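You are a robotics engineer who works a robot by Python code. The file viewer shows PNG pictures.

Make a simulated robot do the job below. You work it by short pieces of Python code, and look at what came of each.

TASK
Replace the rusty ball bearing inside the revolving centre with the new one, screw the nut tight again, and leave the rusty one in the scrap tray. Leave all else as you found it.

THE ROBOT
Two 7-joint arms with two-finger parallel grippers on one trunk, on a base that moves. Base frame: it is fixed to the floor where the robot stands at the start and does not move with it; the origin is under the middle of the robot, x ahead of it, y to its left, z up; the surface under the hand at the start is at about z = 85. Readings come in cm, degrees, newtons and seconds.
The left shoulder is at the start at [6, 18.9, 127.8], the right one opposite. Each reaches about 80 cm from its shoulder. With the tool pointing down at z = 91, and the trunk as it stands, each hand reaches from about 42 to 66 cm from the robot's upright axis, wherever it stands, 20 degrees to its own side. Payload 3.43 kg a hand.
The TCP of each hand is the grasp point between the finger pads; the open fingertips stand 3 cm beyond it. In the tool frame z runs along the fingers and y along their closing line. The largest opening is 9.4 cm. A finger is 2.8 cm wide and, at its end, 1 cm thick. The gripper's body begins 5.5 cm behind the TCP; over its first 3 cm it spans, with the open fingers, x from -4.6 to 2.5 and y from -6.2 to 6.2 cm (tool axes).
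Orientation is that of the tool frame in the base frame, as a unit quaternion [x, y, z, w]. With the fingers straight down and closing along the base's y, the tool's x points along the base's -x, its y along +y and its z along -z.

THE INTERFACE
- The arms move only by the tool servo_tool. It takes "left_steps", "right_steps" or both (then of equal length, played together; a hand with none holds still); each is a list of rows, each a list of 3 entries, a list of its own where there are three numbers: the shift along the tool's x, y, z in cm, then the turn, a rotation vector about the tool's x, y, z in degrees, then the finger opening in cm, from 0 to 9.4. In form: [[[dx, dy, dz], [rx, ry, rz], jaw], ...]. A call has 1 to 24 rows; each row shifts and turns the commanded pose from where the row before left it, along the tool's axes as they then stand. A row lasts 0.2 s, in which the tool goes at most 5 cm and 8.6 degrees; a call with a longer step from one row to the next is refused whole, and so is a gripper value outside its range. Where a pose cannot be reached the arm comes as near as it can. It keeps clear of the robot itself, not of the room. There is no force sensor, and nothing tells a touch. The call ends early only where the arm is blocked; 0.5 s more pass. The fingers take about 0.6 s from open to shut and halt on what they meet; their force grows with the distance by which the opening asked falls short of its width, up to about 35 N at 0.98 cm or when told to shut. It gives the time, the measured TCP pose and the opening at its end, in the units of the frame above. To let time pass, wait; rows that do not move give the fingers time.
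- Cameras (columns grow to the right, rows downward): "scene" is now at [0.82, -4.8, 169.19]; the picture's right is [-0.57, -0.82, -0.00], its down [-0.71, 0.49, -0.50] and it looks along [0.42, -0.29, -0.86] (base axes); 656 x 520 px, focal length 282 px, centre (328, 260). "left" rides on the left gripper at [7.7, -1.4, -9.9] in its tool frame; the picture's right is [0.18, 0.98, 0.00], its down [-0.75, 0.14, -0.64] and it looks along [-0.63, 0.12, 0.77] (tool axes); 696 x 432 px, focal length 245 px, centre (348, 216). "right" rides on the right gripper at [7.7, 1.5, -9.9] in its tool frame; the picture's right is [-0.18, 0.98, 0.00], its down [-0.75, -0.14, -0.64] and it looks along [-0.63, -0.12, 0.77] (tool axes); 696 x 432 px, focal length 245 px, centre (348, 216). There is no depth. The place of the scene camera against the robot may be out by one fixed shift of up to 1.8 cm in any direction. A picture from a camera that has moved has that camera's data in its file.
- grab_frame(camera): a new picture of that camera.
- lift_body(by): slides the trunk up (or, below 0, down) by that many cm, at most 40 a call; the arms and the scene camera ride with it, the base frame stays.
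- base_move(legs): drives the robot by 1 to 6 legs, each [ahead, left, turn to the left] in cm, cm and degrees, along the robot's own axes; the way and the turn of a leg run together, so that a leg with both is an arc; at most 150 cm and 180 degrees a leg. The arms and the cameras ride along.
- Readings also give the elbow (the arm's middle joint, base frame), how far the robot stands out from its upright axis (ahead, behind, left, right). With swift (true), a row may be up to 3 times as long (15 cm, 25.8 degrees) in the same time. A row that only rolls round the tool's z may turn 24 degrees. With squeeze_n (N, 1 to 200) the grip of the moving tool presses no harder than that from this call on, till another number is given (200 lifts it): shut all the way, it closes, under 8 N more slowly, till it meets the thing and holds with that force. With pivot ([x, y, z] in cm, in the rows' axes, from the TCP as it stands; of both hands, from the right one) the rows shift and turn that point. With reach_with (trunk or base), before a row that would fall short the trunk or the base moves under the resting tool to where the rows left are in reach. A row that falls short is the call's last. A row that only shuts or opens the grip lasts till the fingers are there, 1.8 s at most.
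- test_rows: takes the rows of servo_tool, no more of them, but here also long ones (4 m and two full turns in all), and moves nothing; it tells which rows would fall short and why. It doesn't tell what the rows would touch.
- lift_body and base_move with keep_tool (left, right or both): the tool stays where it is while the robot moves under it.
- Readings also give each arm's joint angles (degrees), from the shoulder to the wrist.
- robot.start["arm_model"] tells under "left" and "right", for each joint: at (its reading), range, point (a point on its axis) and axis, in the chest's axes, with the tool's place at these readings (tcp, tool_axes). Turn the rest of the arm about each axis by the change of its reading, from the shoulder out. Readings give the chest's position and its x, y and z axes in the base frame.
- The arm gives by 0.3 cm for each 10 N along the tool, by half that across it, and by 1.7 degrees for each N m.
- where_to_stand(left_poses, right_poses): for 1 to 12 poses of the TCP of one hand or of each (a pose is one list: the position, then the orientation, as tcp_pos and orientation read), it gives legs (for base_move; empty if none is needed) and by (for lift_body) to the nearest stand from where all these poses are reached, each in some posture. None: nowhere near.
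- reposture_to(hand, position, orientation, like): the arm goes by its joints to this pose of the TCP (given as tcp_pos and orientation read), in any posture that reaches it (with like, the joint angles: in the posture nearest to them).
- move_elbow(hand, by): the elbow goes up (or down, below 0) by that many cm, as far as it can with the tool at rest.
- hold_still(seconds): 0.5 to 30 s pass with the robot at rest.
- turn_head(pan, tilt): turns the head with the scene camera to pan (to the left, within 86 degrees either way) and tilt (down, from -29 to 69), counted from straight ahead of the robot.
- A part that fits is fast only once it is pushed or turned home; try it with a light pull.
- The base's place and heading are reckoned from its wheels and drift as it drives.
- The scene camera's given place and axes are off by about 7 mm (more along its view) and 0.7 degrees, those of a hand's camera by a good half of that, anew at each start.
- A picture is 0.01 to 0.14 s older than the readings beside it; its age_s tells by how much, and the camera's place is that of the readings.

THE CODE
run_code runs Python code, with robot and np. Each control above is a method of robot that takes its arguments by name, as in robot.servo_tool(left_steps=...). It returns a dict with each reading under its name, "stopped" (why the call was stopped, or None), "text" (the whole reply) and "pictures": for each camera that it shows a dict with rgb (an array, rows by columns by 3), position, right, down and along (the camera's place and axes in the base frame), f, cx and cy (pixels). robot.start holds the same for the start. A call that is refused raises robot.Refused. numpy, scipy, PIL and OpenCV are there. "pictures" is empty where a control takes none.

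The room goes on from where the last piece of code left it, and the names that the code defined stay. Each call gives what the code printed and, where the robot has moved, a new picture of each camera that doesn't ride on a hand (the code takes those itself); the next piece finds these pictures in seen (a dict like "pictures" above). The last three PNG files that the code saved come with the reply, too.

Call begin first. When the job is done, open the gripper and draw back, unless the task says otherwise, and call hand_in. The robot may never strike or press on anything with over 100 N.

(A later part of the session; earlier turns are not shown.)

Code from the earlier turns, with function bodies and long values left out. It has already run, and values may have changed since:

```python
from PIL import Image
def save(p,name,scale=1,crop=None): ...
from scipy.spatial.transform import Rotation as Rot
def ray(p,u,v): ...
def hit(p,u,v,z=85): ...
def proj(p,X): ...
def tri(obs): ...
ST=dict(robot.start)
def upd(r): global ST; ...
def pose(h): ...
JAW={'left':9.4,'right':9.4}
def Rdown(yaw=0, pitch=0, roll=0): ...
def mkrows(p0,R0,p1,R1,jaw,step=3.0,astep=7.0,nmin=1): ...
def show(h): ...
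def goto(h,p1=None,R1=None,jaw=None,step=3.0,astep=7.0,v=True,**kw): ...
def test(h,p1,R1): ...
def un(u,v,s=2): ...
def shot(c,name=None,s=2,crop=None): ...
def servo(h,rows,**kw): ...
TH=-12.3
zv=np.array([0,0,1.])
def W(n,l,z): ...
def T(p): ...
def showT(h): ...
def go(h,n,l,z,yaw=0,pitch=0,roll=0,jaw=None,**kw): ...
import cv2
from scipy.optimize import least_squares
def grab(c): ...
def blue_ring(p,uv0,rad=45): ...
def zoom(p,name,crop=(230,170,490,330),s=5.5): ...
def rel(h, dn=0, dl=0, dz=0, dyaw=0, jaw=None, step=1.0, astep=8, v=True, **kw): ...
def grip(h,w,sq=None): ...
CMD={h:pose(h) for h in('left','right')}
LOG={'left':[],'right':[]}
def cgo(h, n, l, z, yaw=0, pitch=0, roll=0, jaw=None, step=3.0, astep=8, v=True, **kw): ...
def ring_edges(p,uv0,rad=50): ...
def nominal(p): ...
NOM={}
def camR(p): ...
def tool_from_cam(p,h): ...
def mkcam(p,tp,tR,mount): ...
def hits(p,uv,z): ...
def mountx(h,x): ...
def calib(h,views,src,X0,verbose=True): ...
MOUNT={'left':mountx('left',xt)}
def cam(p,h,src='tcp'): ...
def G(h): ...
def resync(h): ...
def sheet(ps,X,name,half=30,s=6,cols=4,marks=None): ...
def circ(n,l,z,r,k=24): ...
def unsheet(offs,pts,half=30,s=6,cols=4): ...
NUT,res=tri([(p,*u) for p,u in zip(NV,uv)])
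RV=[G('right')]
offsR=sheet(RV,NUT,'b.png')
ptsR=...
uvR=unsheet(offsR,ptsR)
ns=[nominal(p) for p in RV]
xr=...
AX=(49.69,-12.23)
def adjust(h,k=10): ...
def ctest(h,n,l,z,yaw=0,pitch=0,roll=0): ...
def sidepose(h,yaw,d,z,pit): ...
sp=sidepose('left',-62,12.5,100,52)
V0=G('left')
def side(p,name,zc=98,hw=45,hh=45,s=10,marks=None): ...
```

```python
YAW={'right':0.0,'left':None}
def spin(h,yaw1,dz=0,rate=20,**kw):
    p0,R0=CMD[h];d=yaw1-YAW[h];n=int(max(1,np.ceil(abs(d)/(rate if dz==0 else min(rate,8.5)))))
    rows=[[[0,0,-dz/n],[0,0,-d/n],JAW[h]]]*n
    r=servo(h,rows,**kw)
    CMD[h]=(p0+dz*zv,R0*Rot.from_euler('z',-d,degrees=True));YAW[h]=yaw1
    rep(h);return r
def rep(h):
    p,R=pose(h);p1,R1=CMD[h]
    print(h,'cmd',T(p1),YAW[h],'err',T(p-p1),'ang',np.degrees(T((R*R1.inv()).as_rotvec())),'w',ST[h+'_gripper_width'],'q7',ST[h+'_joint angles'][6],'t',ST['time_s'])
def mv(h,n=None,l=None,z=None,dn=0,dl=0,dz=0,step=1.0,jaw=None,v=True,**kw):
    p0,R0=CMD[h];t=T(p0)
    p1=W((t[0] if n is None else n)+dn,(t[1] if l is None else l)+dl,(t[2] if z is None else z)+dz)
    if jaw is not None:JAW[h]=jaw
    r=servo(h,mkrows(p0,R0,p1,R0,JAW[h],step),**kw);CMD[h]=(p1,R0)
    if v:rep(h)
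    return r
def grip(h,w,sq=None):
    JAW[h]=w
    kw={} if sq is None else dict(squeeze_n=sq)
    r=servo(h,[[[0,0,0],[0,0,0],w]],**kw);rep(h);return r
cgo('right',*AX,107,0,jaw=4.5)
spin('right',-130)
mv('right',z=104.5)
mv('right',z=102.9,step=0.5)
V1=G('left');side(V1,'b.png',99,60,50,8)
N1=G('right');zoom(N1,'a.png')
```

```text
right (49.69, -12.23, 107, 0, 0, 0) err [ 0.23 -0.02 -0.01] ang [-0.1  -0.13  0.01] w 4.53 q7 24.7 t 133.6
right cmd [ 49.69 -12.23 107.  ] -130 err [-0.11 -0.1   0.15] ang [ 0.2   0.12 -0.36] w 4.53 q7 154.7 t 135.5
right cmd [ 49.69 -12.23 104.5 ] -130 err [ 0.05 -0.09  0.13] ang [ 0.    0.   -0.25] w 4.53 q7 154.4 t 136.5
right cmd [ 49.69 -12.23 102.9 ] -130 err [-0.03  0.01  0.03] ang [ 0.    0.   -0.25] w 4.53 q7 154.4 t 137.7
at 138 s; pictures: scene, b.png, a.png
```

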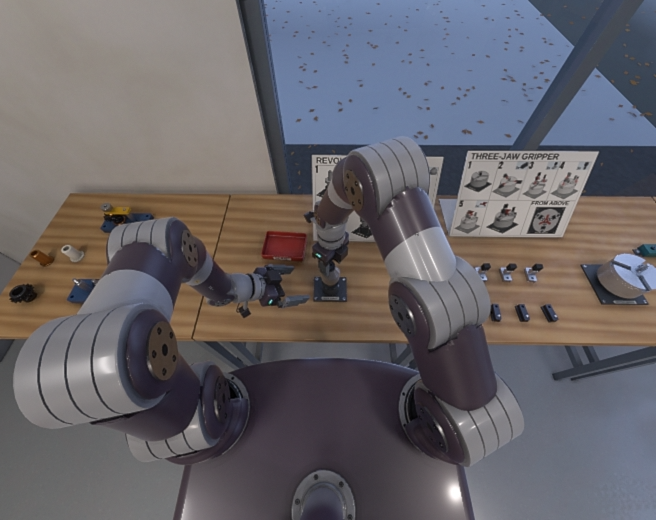

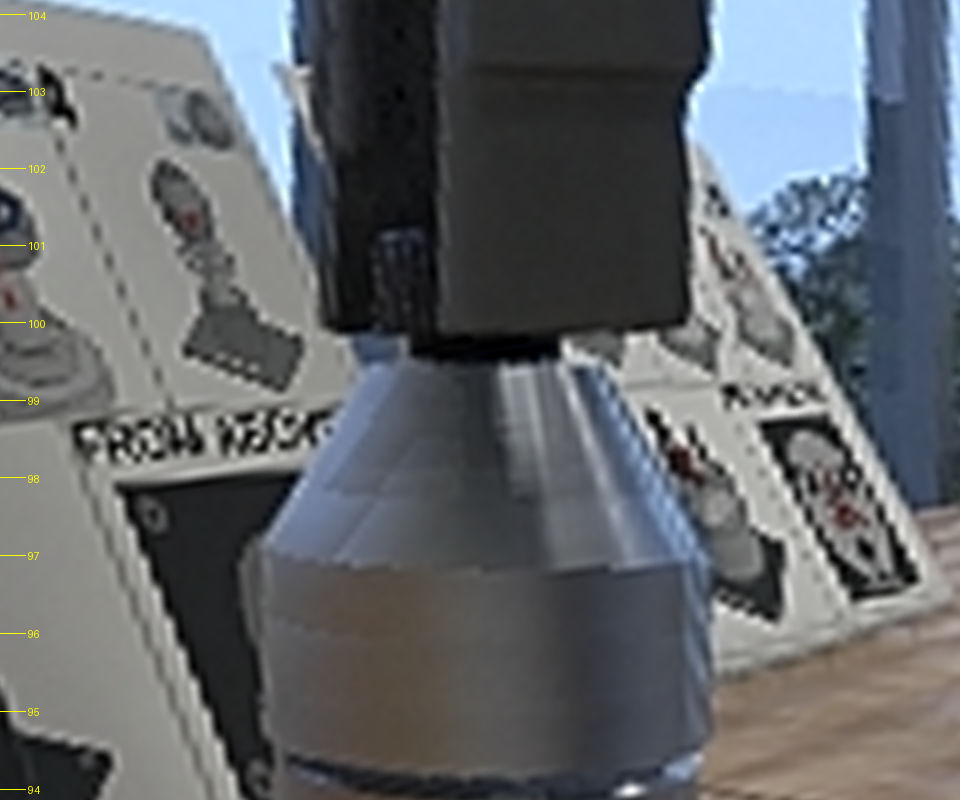

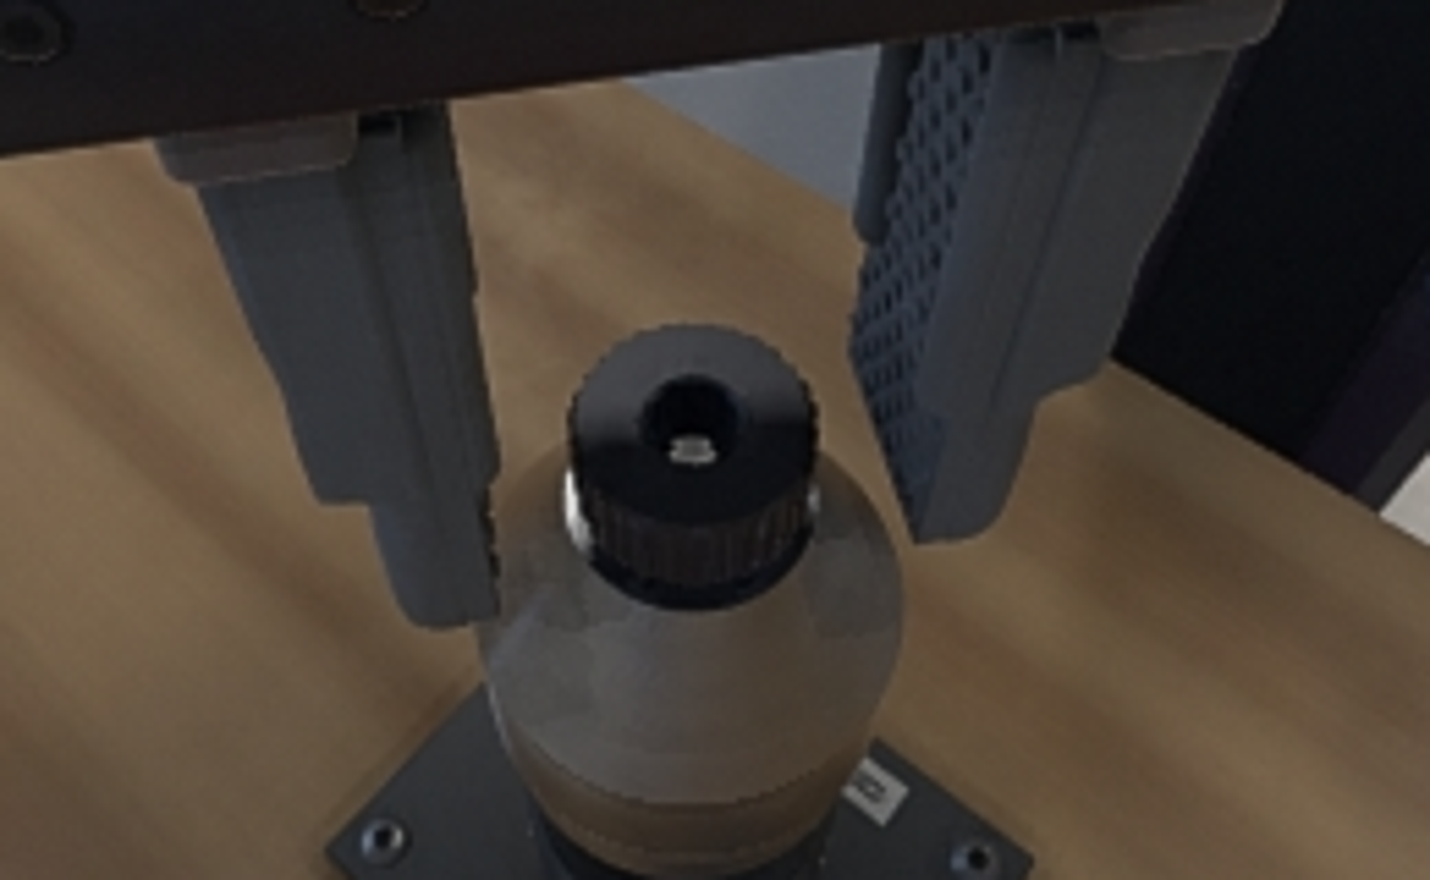

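```python
grip('right',0,200)
def strip(ps,name,crop=(320,222,392,286),s=6,cols=3):
    w=(crop[2]-crop[0])*s;h=(crop[3]-crop[1])*s;rows=(len(ps)+cols-1)//cols
    sh=Image.new('RGB',(w*cols,h*rows))
    for i,p in enumerate(ps):
        a=(255*(p['rgb']/255.)**0.6).astype(np.uint8)
        sh.paste(Image.fromarray(a).rotate(180).crop(crop).resize((w,h),Image.BICUBIC),(w*(i%cols),h*(i//cols)))
    sh.save(name)
ps=[G('right')]
for y in(-126,-122,-116,-105,-90):
    spin('right',y,rate=5);ps.append(G('right'))
strip(ps,'a.png')
```

```text
right cmd [ 49.69 -12.23 102.9 ] -130 err [-0.02  0.02  0.07] ang [-0.06  0.1  -0.25] w 2.65 q7 154.5 t 138.3
right cmd [ 49.69 -12.23 102.9 ] -126 err [-0.02  0.02  0.07] ang [ 0.1   0.06 -0.37] w 2.65 q7 150.8 t 139.1
right cmd [ 49.69 -12.23 102.9 ] -122 err [-0.02  0.02  0.08] ang [ 0.03  0.16 -0.42] w 2.65 q7 146.7 t 139.6
right cmd [ 49.69 -12.23 102.9 ] -116 err [-0.02  0.02  0.08] ang [ 0.02  0.16 -0.62] w 2.65 q7 141.0 t 140.2
right cmd [ 49.69 -12.23 102.9 ] -105 err [-0.02  0.03  0.08] ang [-0.16  0.17 -0.18] w 2.65 q7 129.8 t 141.0
right cmd [ 49.69 -12.23 102.9 ] -90 err [-0.02  0.03  0.09] ang [-0.18  0.14  0.12] w 2.65 q7 114.5 t 142.0
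at 142 s; pictures: scene, a.png
```

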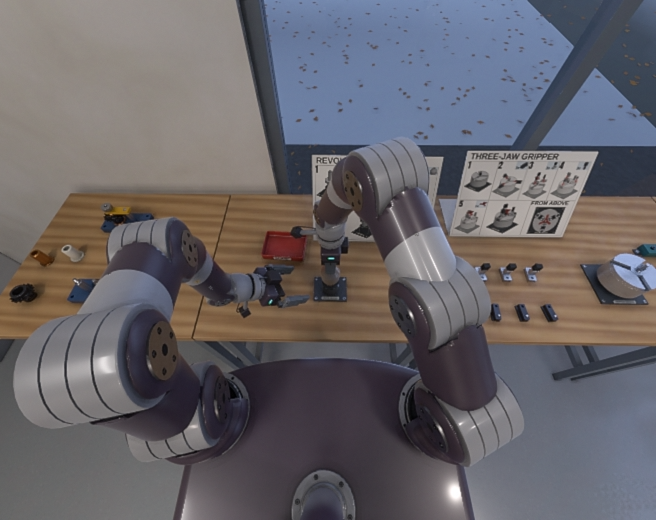

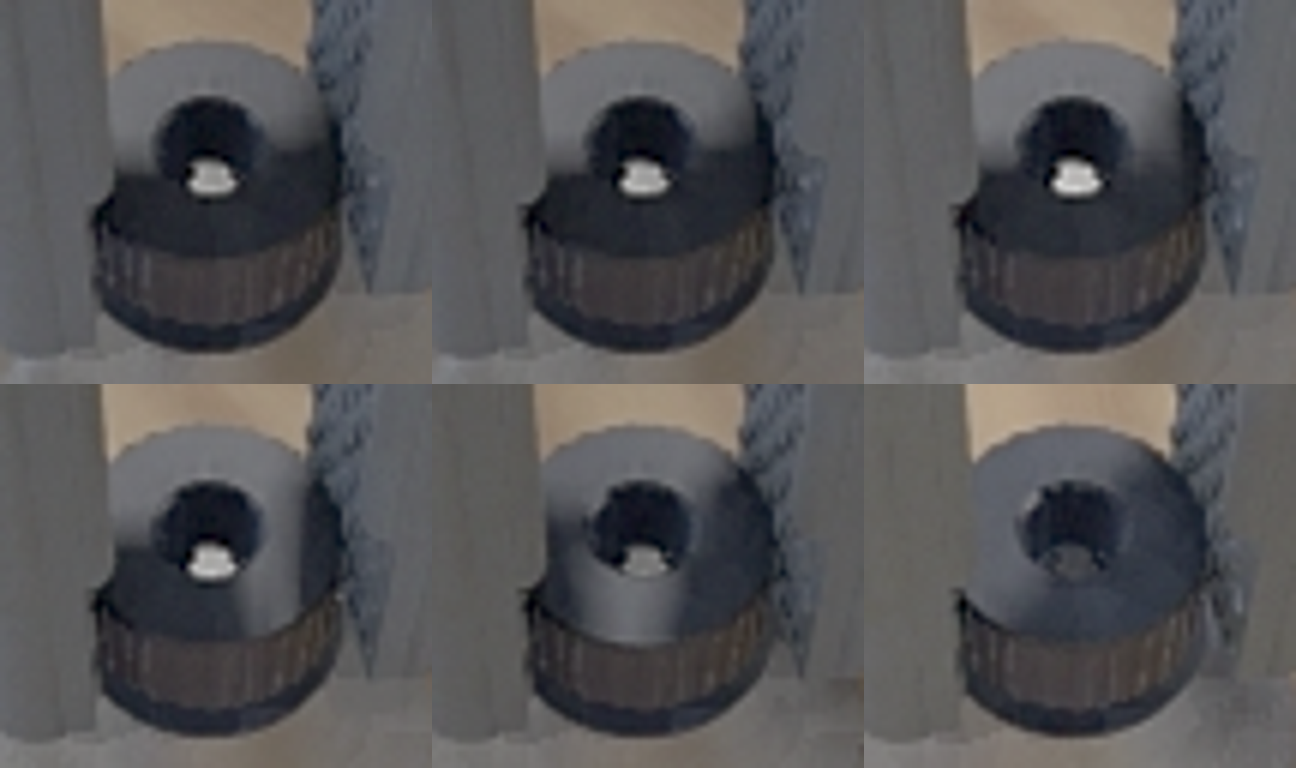

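```python
ps=[];sv=[]
for y in(-30,28,88,148,180):
    spin('right',y,rate=12);ps.append(G('right'));sv.append(G('left'))
strip(ps,'a.png')
def sides(ps,name,zc=100,hw=25,hh=25,s=8,cols=3):
    ims=[side(p,None,zc,hw,hh,s) for p in ps];w,h=ims[0].size;rows=(len(ps)+cols-1)//cols
    sh=Image.new('RGB',(w*cols,h*rows))
    for i,im in enumerate(ims):sh.paste(im,(w*(i%cols),h*(i//cols)))
    sh.save(name)
sides([V0]+sv,'b.png')
```

```text
right cmd [ 49.69 -12.23 102.9 ] -30 err [-0.03  0.02  0.11] ang [-0.08  0.24 -0.15] w 2.65 q7 54.7 t 143.3
right cmd [ 49.69 -12.23 102.9 ] 28 err [-0.04  0.05 -0.02] ang [ 0.    0.   -0.19] w 2.65 q7 -3.2 t 144.6
right cmd [ 49.69 -12.23 102.9 ] 88 err [-0.04  0.05  0.  ] ang [0.   0.   0.24] w 2.65 q7 -63.5 t 146.0
right cmd [ 49.69 -12.23 102.9 ] 148 err [-0.04  0.05  0.03] ang [ 0.11 -0.02  0.14] w 2.65 q7 -123.7 t 147.4
right cmd [ 49.69 -12.23 102.9 ] 180 err [ 0.09 -0.12  0.14] ang [0.   0.   0.13] w 2.65 q7 -155.8 t 148.5
at 148 s; pictures: scene, a.png, b.png
```

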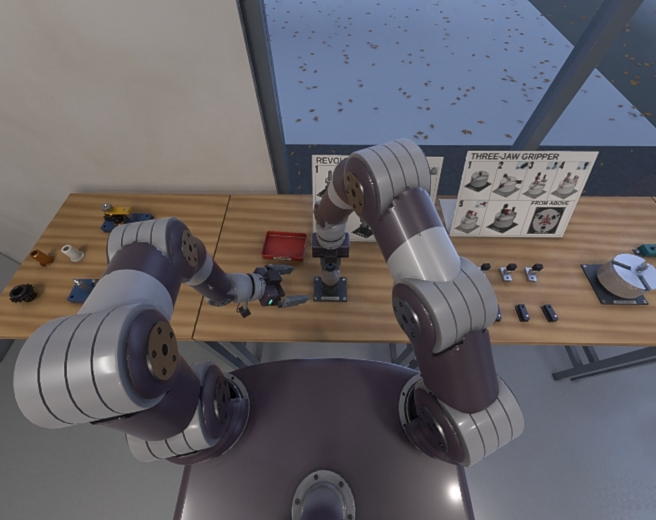

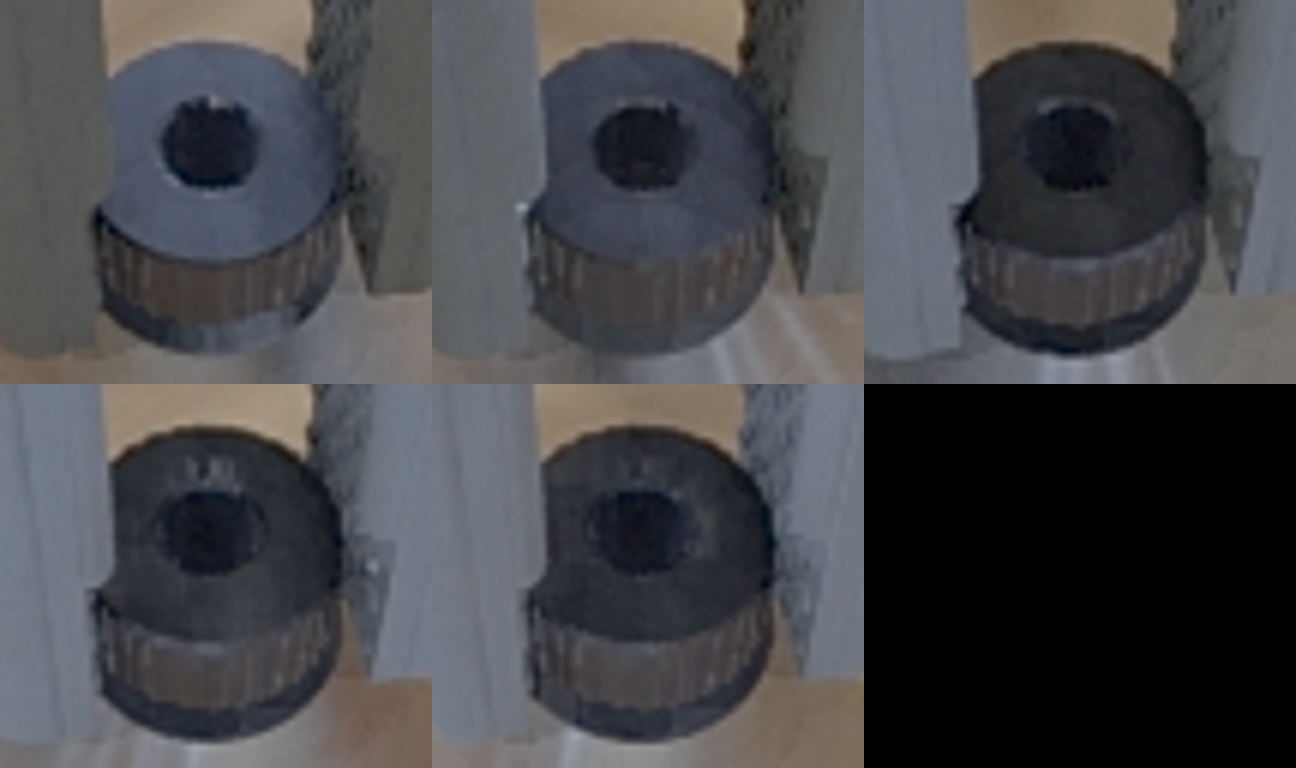

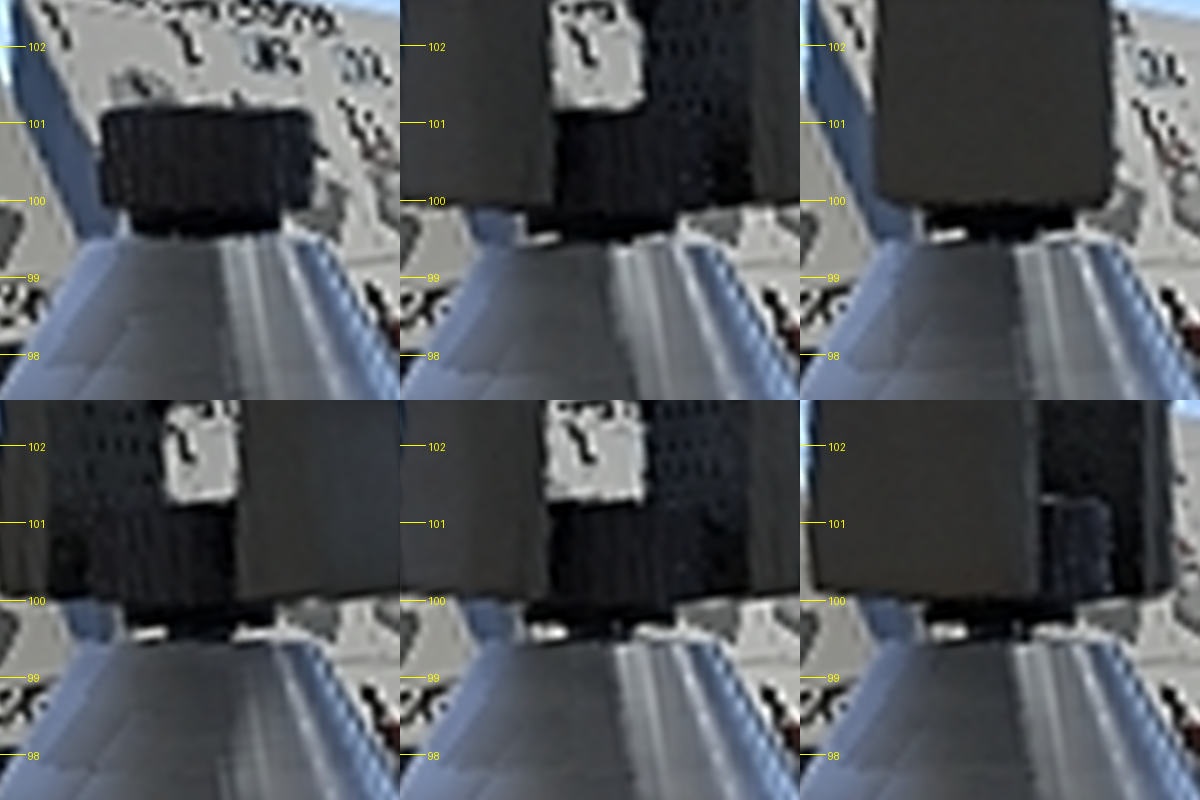

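```python
PITCH=0.15;TURNED=310;ZN=102.9
def spin(h,yaw1,dz=0,rate=20,v=True,**kw):
    p0,R0=CMD[h];d=yaw1-YAW[h];n=int(max(1,np.ceil(abs(d)/(rate if dz==0 else min(rate,8.5)))))
    rows=[[[0,0,-dz/n],[0,0,-d/n],JAW[h]]]*n
    r=servo(h,rows,**kw)
    CMD[h]=(p0+dz*zv,R0*Rot.from_euler('z',-d,degrees=True));YAW[h]=yaw1
    if v:rep(h)
    return r
def pulltest(h='right',d=0.4):
    z_a=pose(h)[0][2];mv(h,dz=d,step=0.2,v=False);z_b=pose(h)[0][2];pic=G('left')
    print('pull: rose %.2f'%(z_b-z_a),'cmd',T(CMD[h][0])[2].round(2),'z',z_b)
    return z_b-z_a,pic
mv('right',z=ZN+PITCH*TURNED/360)
rose,pic=pulltest();sv=[pic]
for k in range(2):
    if rose>0.25:break
    mv('right',z=ZN+PITCH*TURNED/360,v=False)
    grip('right',4.5);spin('right',-130,v=False);grip('right',0)
    for y in(-50,30,110,180):
        d=y-YAW['right'];TURNED+=d
        mv('right',z=ZN+PITCH*TURNED/360,v=False);spin('right',y,rate=14)
    rose,pic=pulltest();sv.append(pic)
print(TURNED);sides(sv,'b.png')
```

```text
right cmd [ 49.69 -12.23 103.03] 180 err [ 0.09 -0.12  0.01] ang [0.   0.   0.01] w 2.65 q7 -155.8 t 148.8
pull: rose 0.00 cmd 103.43 z 103.04
right cmd [ 49.69 -12.23 103.03] 180 err [ 0.01 -0.07 -0.03] ang [-0.01  0.11  0.01] w 4.46 q7 -155.8 t 150.7
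right cmd [ 49.69 -12.23 103.03] -130 err [-0.02 -0.09 -0.08] ang [-0.26 -0.02 -0.25] w 2.64 q7 155.2 t 154.9
right cmd [ 49.69 -12.23 103.06] -50 err [ 0.01 -0.1  -0.07] ang [ 0.14 -0.29  0.04] w 2.64 q7 74.4 t 157.5
right cmd [ 49.69 -12.23 103.1 ] 30 err [0.08 0.04 0.01] ang [ 0.34 -0.24  0.13] w 2.64 q7 -6.2 t 159.4
right cmd [ 49.69 -12.23 103.13] 110 err [0.06 0.07 0.02] ang [0.06 0.1  0.17] w 2.64 q7 -86.0 t 161.2
right cmd [ 49.69 -12.23 103.16] 180 err [ 0.04 -0.01 -0.1 ] ang [ 0.2   0.25 -0.22] w 2.64 q7 -155.7 t 162.9
pull: rose 0.00 cmd 103.56 z 103.06
right cmd [ 49.69 -12.23 103.16] 180 err [-0.03 -0.    0.08] ang [ 0.13 -0.1  -0.1 ] w 4.56 q7 -155.5 t 165.6
right cmd [ 49.69 -12.23 103.16] -130 err [-0.06 -0.02  0.06] ang [-0.1  -0.06 -0.25] w 2.67 q7 155.1 t 169.8
right cmd [ 49.69 -12.23 103.19] -50 err [-0.02 -0.03  0.07] ang [ 0.18 -0.18 -0.06] w 2.67 q7 74.4 t 171.7
right cmd [ 49.69 -12.23 103.23] 30 err [-0.01  0.01  0.06] ang [0.17 0.19 0.02] w 2.67 q7 -5.7 t 173.6
right cmd [ 49.69 -12.23 103.26] 110 err [0.05 0.05 0.1 ] ang [ 0.21  0.15 -0.24] w 2.67 q7 -85.5 t 175.5
right cmd [ 49.69 -12.23 103.29] 180 err [0.03 0.02 0.1 ] ang [-0.14  0.22  0.13] w 2.67 q7 -155.5 t 177.2
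pull: rose 0.00 cmd 103.69 z 103.39
930
at 178 s; pictures: scene, b.png
```

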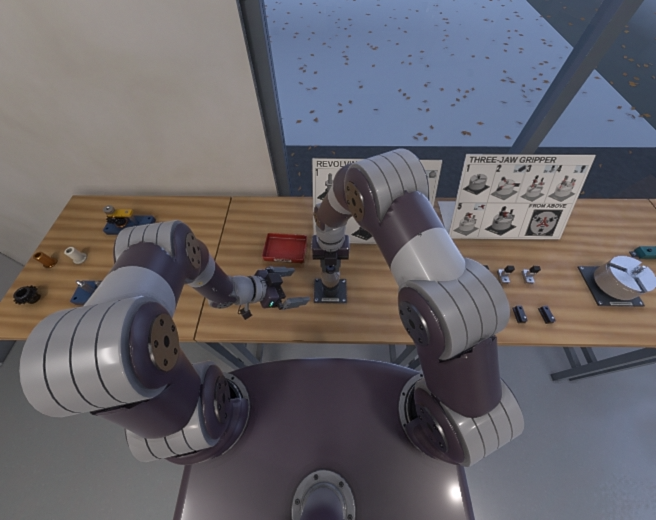

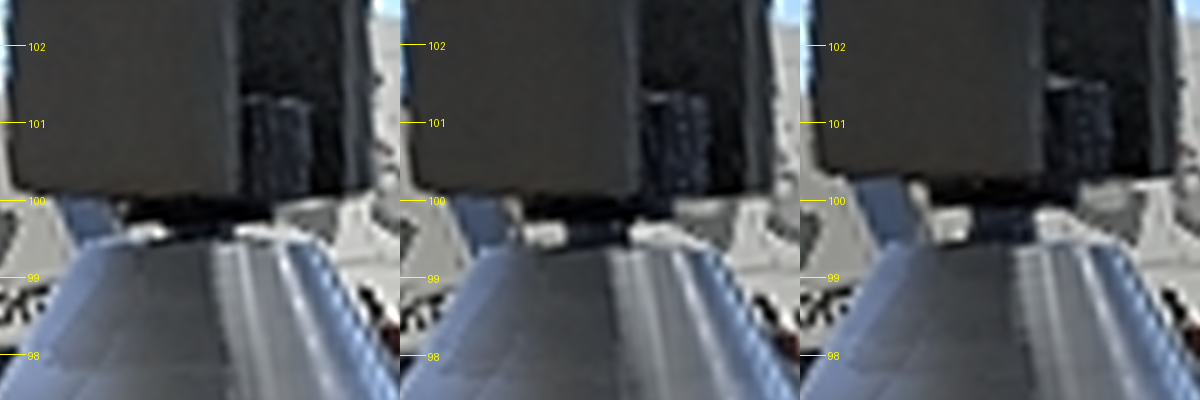

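```python
sv=[]
def unscrew_stroke():
    global TURNED
    mv('right',z=ZN+PITCH*TURNED/360,v=False)
    grip('right',4.5);spin('right',-130,v=False);grip('right',0)
    for y in(-50,30,110,180):
        d=y-YAW['right'];TURNED+=d
        mv('right',z=ZN+PITCH*TURNED/360,v=False);spin('right',y,rate=14,v=False)
        rose,pic=pulltest();print(TURNED)
        if rose>0.22:break
    sv.append(pic);return rose
for k in range(2):
    rose=unscrew_stroke()
    if rose>0.22:break
sides(sv,'b.png')
```

```text
right cmd [ 49.69 -12.23 103.29] 180 err [0.07 0.04 0.08] ang [ 0.01 -0.11 -0.44] w 4.48 q7 -154.8 t 178.9
right cmd [ 49.69 -12.23 103.29] -130 err [ 0.07  0.07 -0.1 ] ang [-0.16  0.04 -0.61] w 2.63 q7 155.5 t 183.3
pull: rose 0.00 cmd 103.72 z 103.29
1010
pull: rose 0.00 cmd 103.75 z 103.25
1090
pull: rose 0.00 cmd 103.79 z 103.28
1170
pull: rose 0.00 cmd 103.82 z 103.4
1240
right cmd [ 49.69 -12.23 103.42] 180 err [-0.09 -0.04 -0.14] ang [-0.13  0.1  -0.44] w 4.53 q7 -154.8 t 195.8
right cmd [ 49.69 -12.23 103.42] -130 err [ 0.11  0.03 -0.07] ang [-0.08  0.35 -0.61] w 2.66 q7 155.1 t 200.1
pull: rose 0.00 cmd 103.85 z 103.38
1320
pull: rose 0.00 cmd 103.88 z 103.41
1400
pull: rose 0.42 cmd 103.92 z 103.84
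1480
at 209 s; pictures: scene, b.png
```

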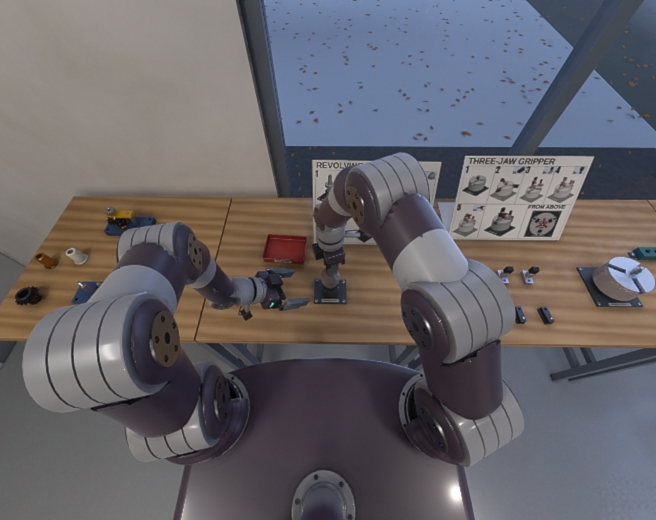

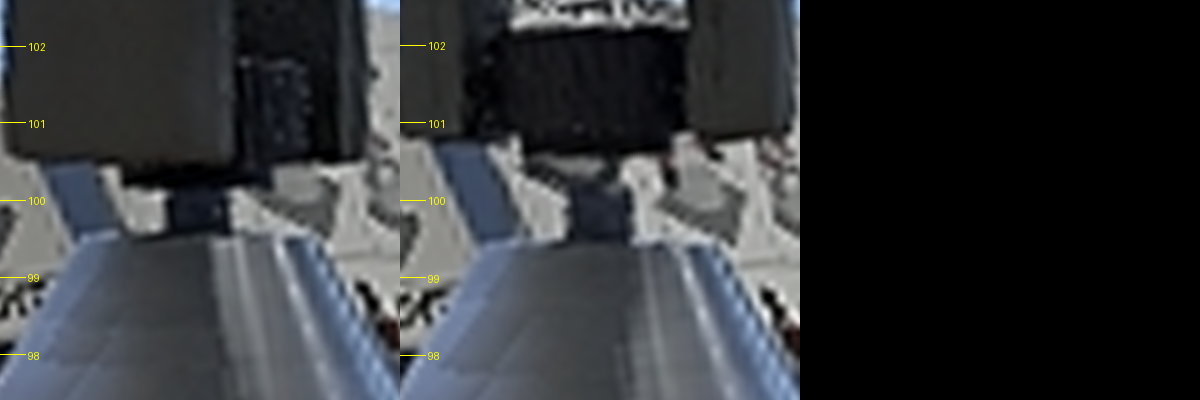

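```python
NUTFREE=dict(cmd=CMD['right'],yaw=YAW['right'],q=ST['right_joint angles'],pose=pose('right'),pic=G('right'),side=G('left'));print(ST['text'])
mv('right',dz=1.5,step=0.5)
NUTUP=G('right');zoom(NUTUP,'a.png')
mv('right',z=110,step=2)
V2=G('left');side(V2,'b.png',97,60,60,8)
spin('right',0)
cgo('right',49.7,-36,110,0)
```

```text
taken
right cmd [ 49.69 -12.23 105.42] 110 err [ 0.05  0.09 -0.12] ang [-0.05  0.16 -0.48] w 2.65 q7 -84.8 t 209.6
right cmd [ 49.69 -12.23 110.  ] 110 err [ 0.1  -0.15 -0.25] ang [-0.05  0.16 -0.48] w 2.65 q7 -85.0 t 210.7
right cmd [ 49.69 -12.23 110.  ] 0 err [ 0.08 -0.13 -0.28] ang [ 0.1   0.13 -0.67] w 2.65 q7 25.0 t 212.3
right (49.7, -36, 110, 0, 0, 0) err [-0.11  0.08 -0.22] ang [-0.01  0.11 -0.33] w 2.65 q7 -8.3 t 215.0
at 215 s; pictures: scene, a.png, b.png
```

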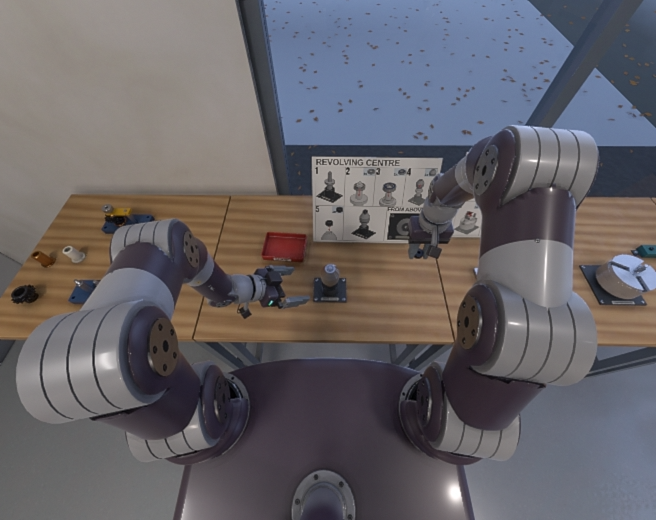

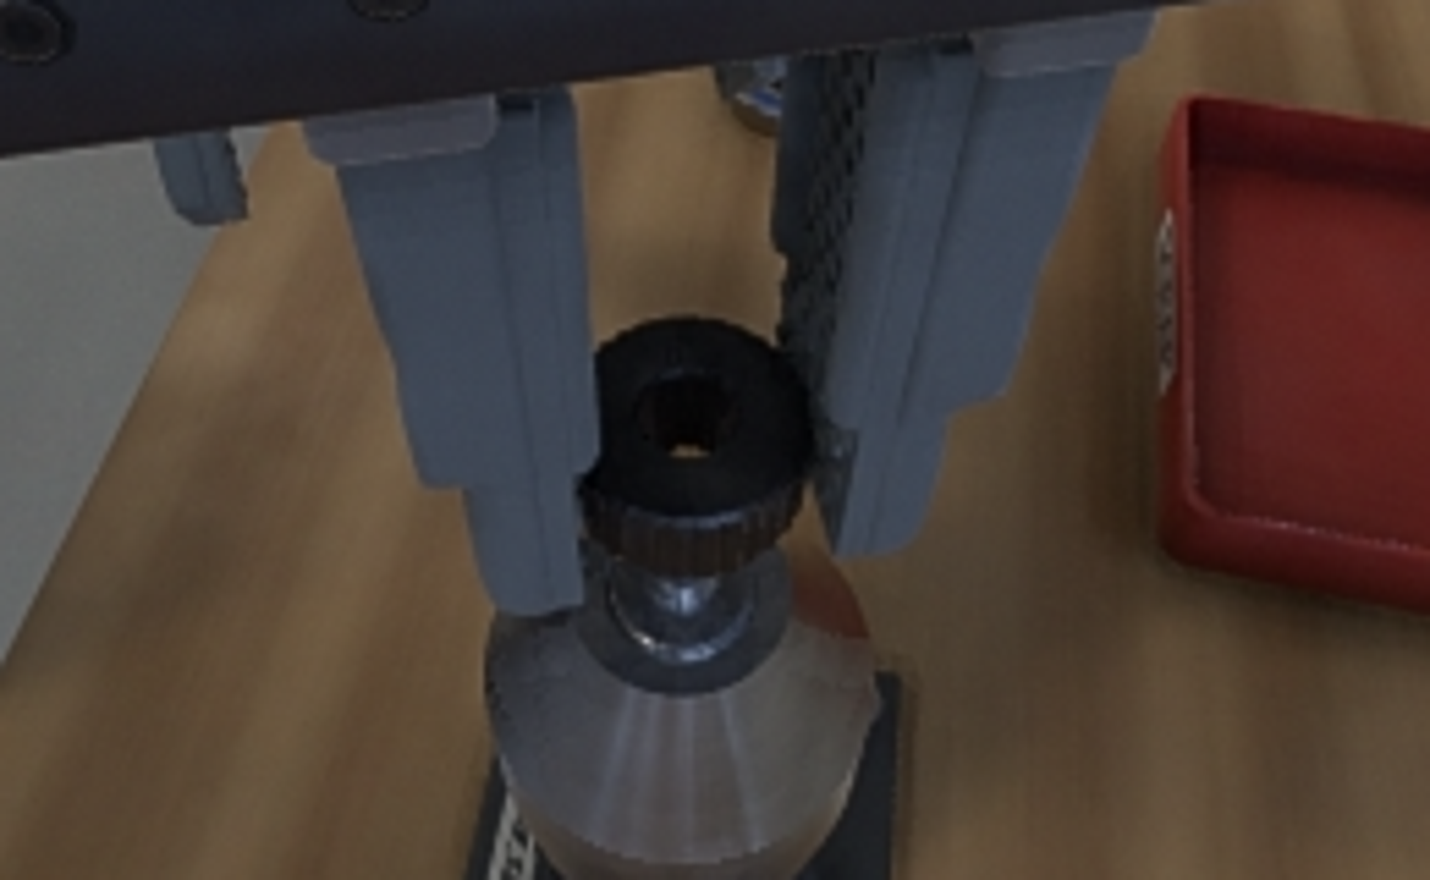

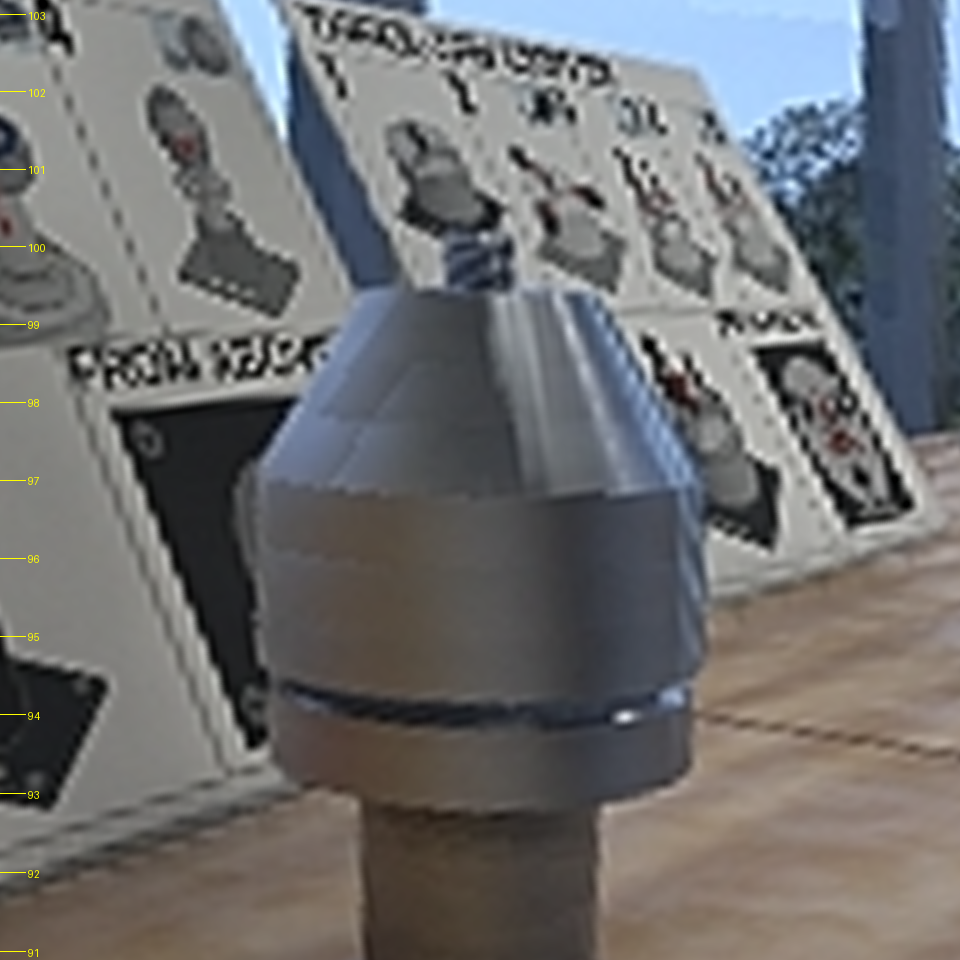

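```python
cgo('left',*sidepose('left',-62,18,104,52))
cgo('left',48,10,108,0)
YAW['left']=0
print(ST['left_joint angles'],ST['robot x, y, heading'],ST['chest position'],ST['chest axes'])
def campose(h,cn,cl,cz,yaw,pit):
    R=Rdown(TH+yaw,pit);p=W(cn,cl,cz)-R.apply(MOUNT[h][0]);t=T(p);return (round(float(t[0]),2),round(float(t[1]),2),round(float(t[2]),2),yaw,pit)
for yaw,az in [(40,75),(45,80),(50,85)]:
    a=campose('right',AX[0]-23*np.cos(np.radians(az)),AX[1]-23*np.sin(np.radians(az)),99.5,yaw,52);print(np.hypot(a[0]-AX[0],a[1]-AX[1]));ctest('right',*a)
```

```text
left (41.23951186985396, 3.6630566714606836, 104, -62, 52, 0) err [0.02 0.1  0.13] ang [-0.04 -0.18  0.12] w 9.41 q7 -166.5 t 215.9
left (48, 10, 108, 0, 0, 0) err [ 0.04 -0.03  0.1 ] ang [-0.1  -0.13  0.13] w 9.41 q7 -3.8 t 218.9
[3.5, 39.9, -5.2, 119.8, 0.2, 25.3, -3.8] [2.08, -12.1, -12.1] [2.8, -12.02, 128.31] [[0.9772, -0.2122, -0.002], [0.2122, 0.9772, 0.0002], [0.0019, -0.0006, 1.0]]
16.044703175814753
(55.03, -27.36, 99.23, 40, 52, 0) every row is in reach
16.03486513819184
(56.32, -26.83, 99.23, 45, 52, 0) every row is in reach
16.039180153611344
(57.57, -26.2, 99.23, 50, 52, 0) every row is in reach
at 219 s; pictures: scene
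```

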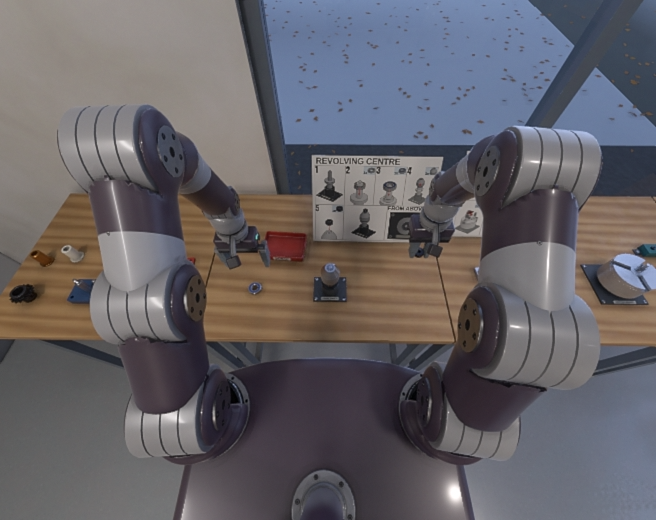

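```python
RS=campose('right',AX[0]-22*np.cos(np.radians(85)),AX[1]-22*np.sin(np.radians(85)),99.5,52,52)
cgo('right',RS[0],RS[1]-3,RS[2]+3,*RS[3:])
cgo('right',*RS)
cgo('left',*AX,106,0)
YAW['left']=0
V3=G('right');zoom(V3,'a.png',(0,0,696,432),2);side(V3,'b.png',97,75,75,6)
K0=G('left');zoom(K0,'c.png',(240,210,470,370),6)
```

```text
right (57.34, -27.86, 102.23, 52, 52, 0) err [-0.11 -0.14 -0.15] ang [ 0.23 -0.14 -0.75] w 2.65 q7 -138.1 t 221.4
right (57.34, -24.86, 99.23, 52, 52, 0) err [-0.05 -0.02 -0.25] ang [ 0.06 -0.07 -0.82] w 2.65 q7 -141.6 t 222.4
left (49.69, -12.23, 106, 0, 0, 0) err [-0.12 -0.08  0.23] ang [-0.1  -0.13  0.01] w 9.41 q7 27.5 t 225.2
at 225 s; pictures: scene, a.png, b.png, c.png
```

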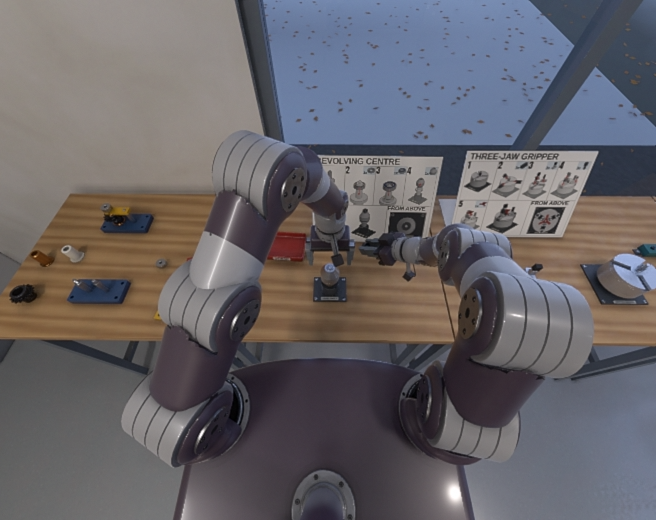

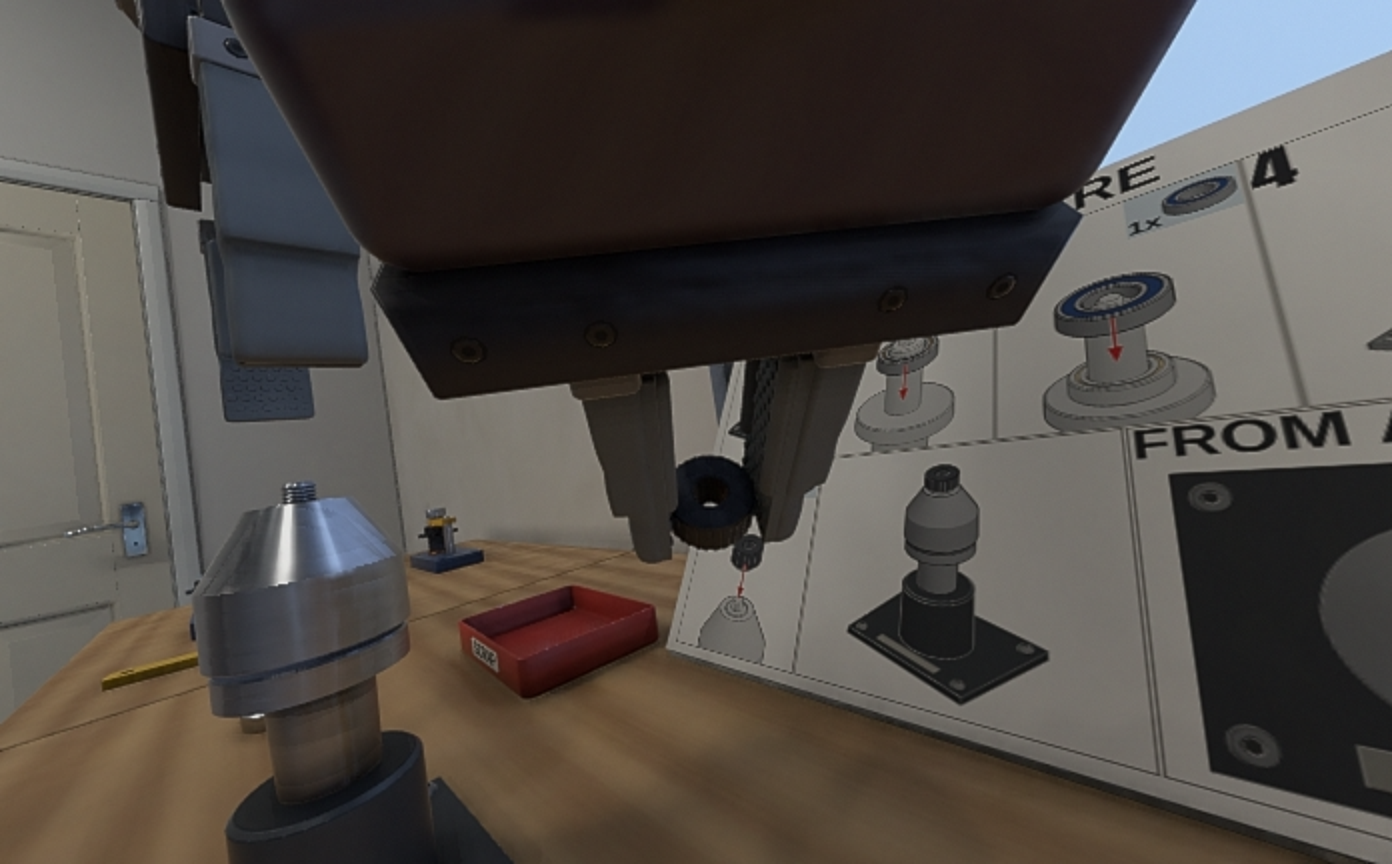

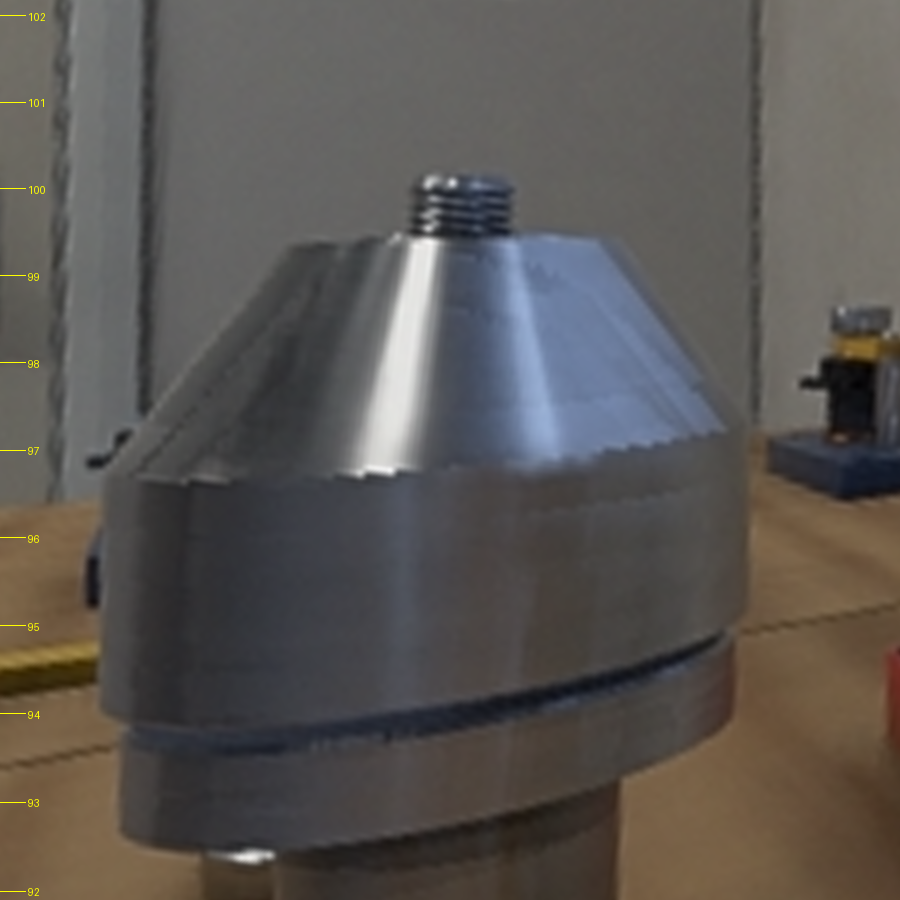

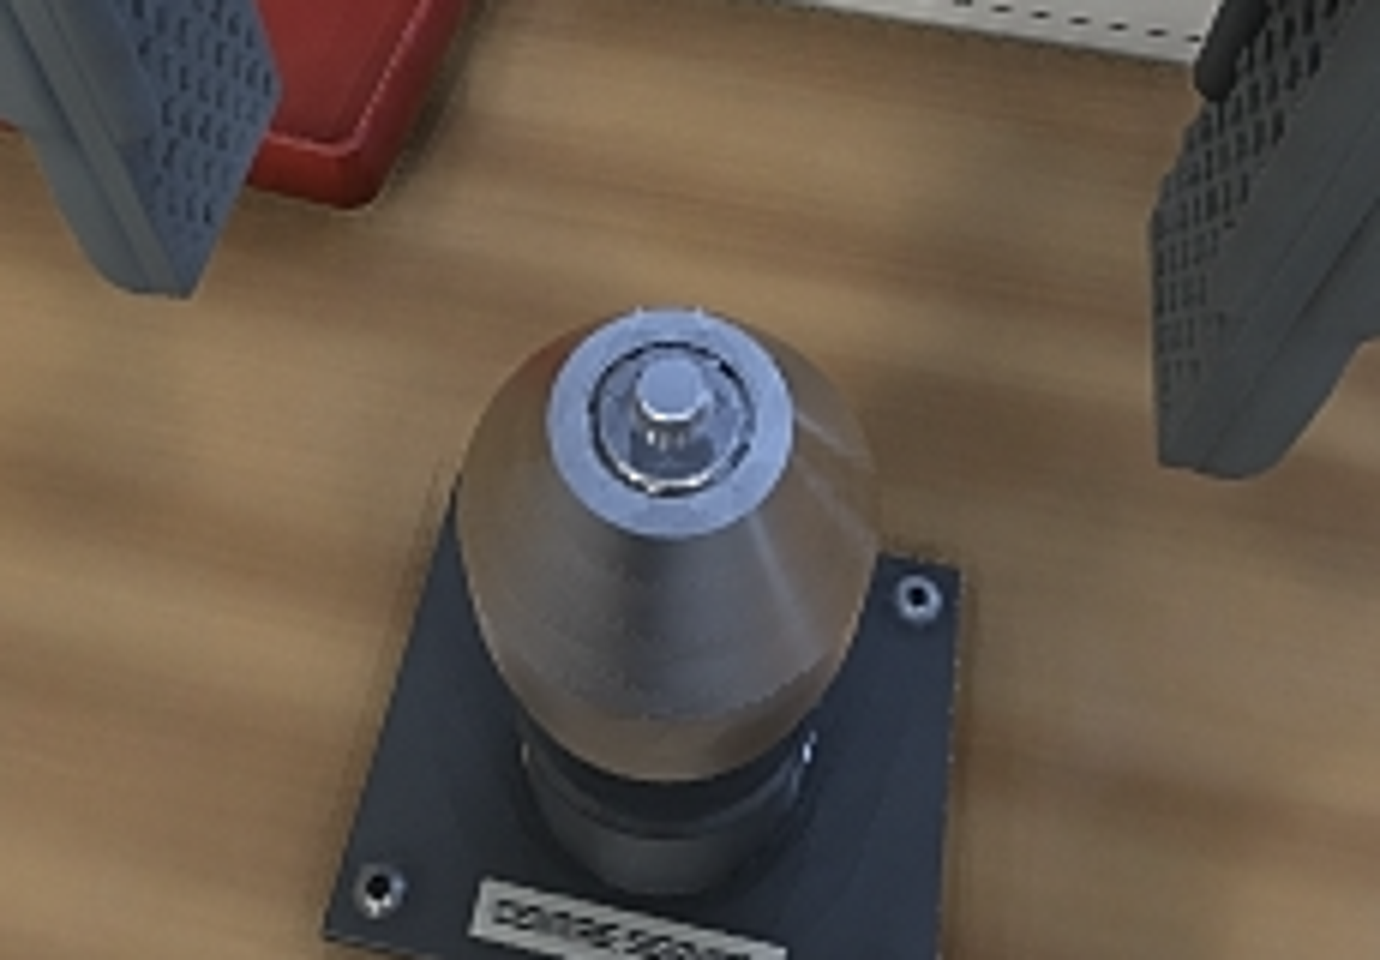

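```python
from PIL import ImageDraw
def ortho(p,name=None,z0=92,z1=103,hw=5,s=80,ax=None,gam=0.8,grid=True):
    ax=ax or AX;C=W(*ax,0);d=C-p['position'];d[2]=0;d/=np.linalg.norm(d);rt=np.array([d[1],-d[0],0])
    xs=(np.arange(int(2*hw*s))+.5)/s-hw;zs=z1-(np.arange(int((z1-z0)*s))+.5)/s
    P=C+xs[None,:,None]*rt+zs[:,None,None]*zv-p['position'];a=P@p['along']
    U=(p['cx']+p['f']*(P@p['right'])/a-.5).astype(np.float32);V=(p['cy']+p['f']*(P@p['down'])/a-.5).astype(np.float32)
    src=(255*(p['rgb']/255.)**gam).astype(np.uint8)
    im=Image.fromarray(cv2.remap(src,U,V,cv2.INTER_CUBIC));dr=ImageDraw.Draw(im)
    if grid:
        for z in range(int(np.ceil(z0)),int(z1)+1):
            y=(z1-z)*s;dr.line((0,y,20,y),fill=(255,255,0));dr.text((23,y-5),str(z),fill=(255,255,0))
        for x in range(-int(hw),int(hw)+1):
            X=(x+hw)*s;dr.line((X,0,X,15),fill=(255,255,0));dr.line((X,im.height-15,X,im.height),fill=(255,255,0))
    if name:im.save(name)
    return im
def cat(ims,name,cols=None):
    cols=cols or len(ims);w=max(i.width for i in ims);h=max(i.height for i in ims);rows=(len(ims)+cols-1)//cols
    sh=Image.new('RGB',(w*cols,h*rows))
    for i,im in enumerate(ims):sh.paste(im,(w*(i%cols),h*(i//cols)))
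    sh.save(name)
def uz(x,y,crop,s): return (696-(crop[0]+x/s),432-(crop[1]+y/s))
print(T(hit(K0,*uz(670,420,(240,210),6),99.45)))
mv('left',z=101,step=2,jaw=8.0)
mv('left',z=98.0,step=1)
V4=G('right');cat([ortho(V3,s=60),ortho(V4,s=60)],'b.png')
K1=G('left');zoom(K1,'c.png',(240,140,470,320),6)
```

```text
[ 49.58 -12.26  99.45]
left cmd [ 49.69 -12.23 101.  ] 0 err [-0.02  0.07  0.12] ang [-0.02  0.23  0.24] w 7.97 q7 27.4 t 226.2
left cmd [ 49.69 -12.23  98.  ] 0 err [ 0.02 -0.06  0.25] ang [-0.02  0.23  0.24] w 7.97 q7 27.5 t 227.3
at 227 s; pictures: scene, b.png, c.png
```

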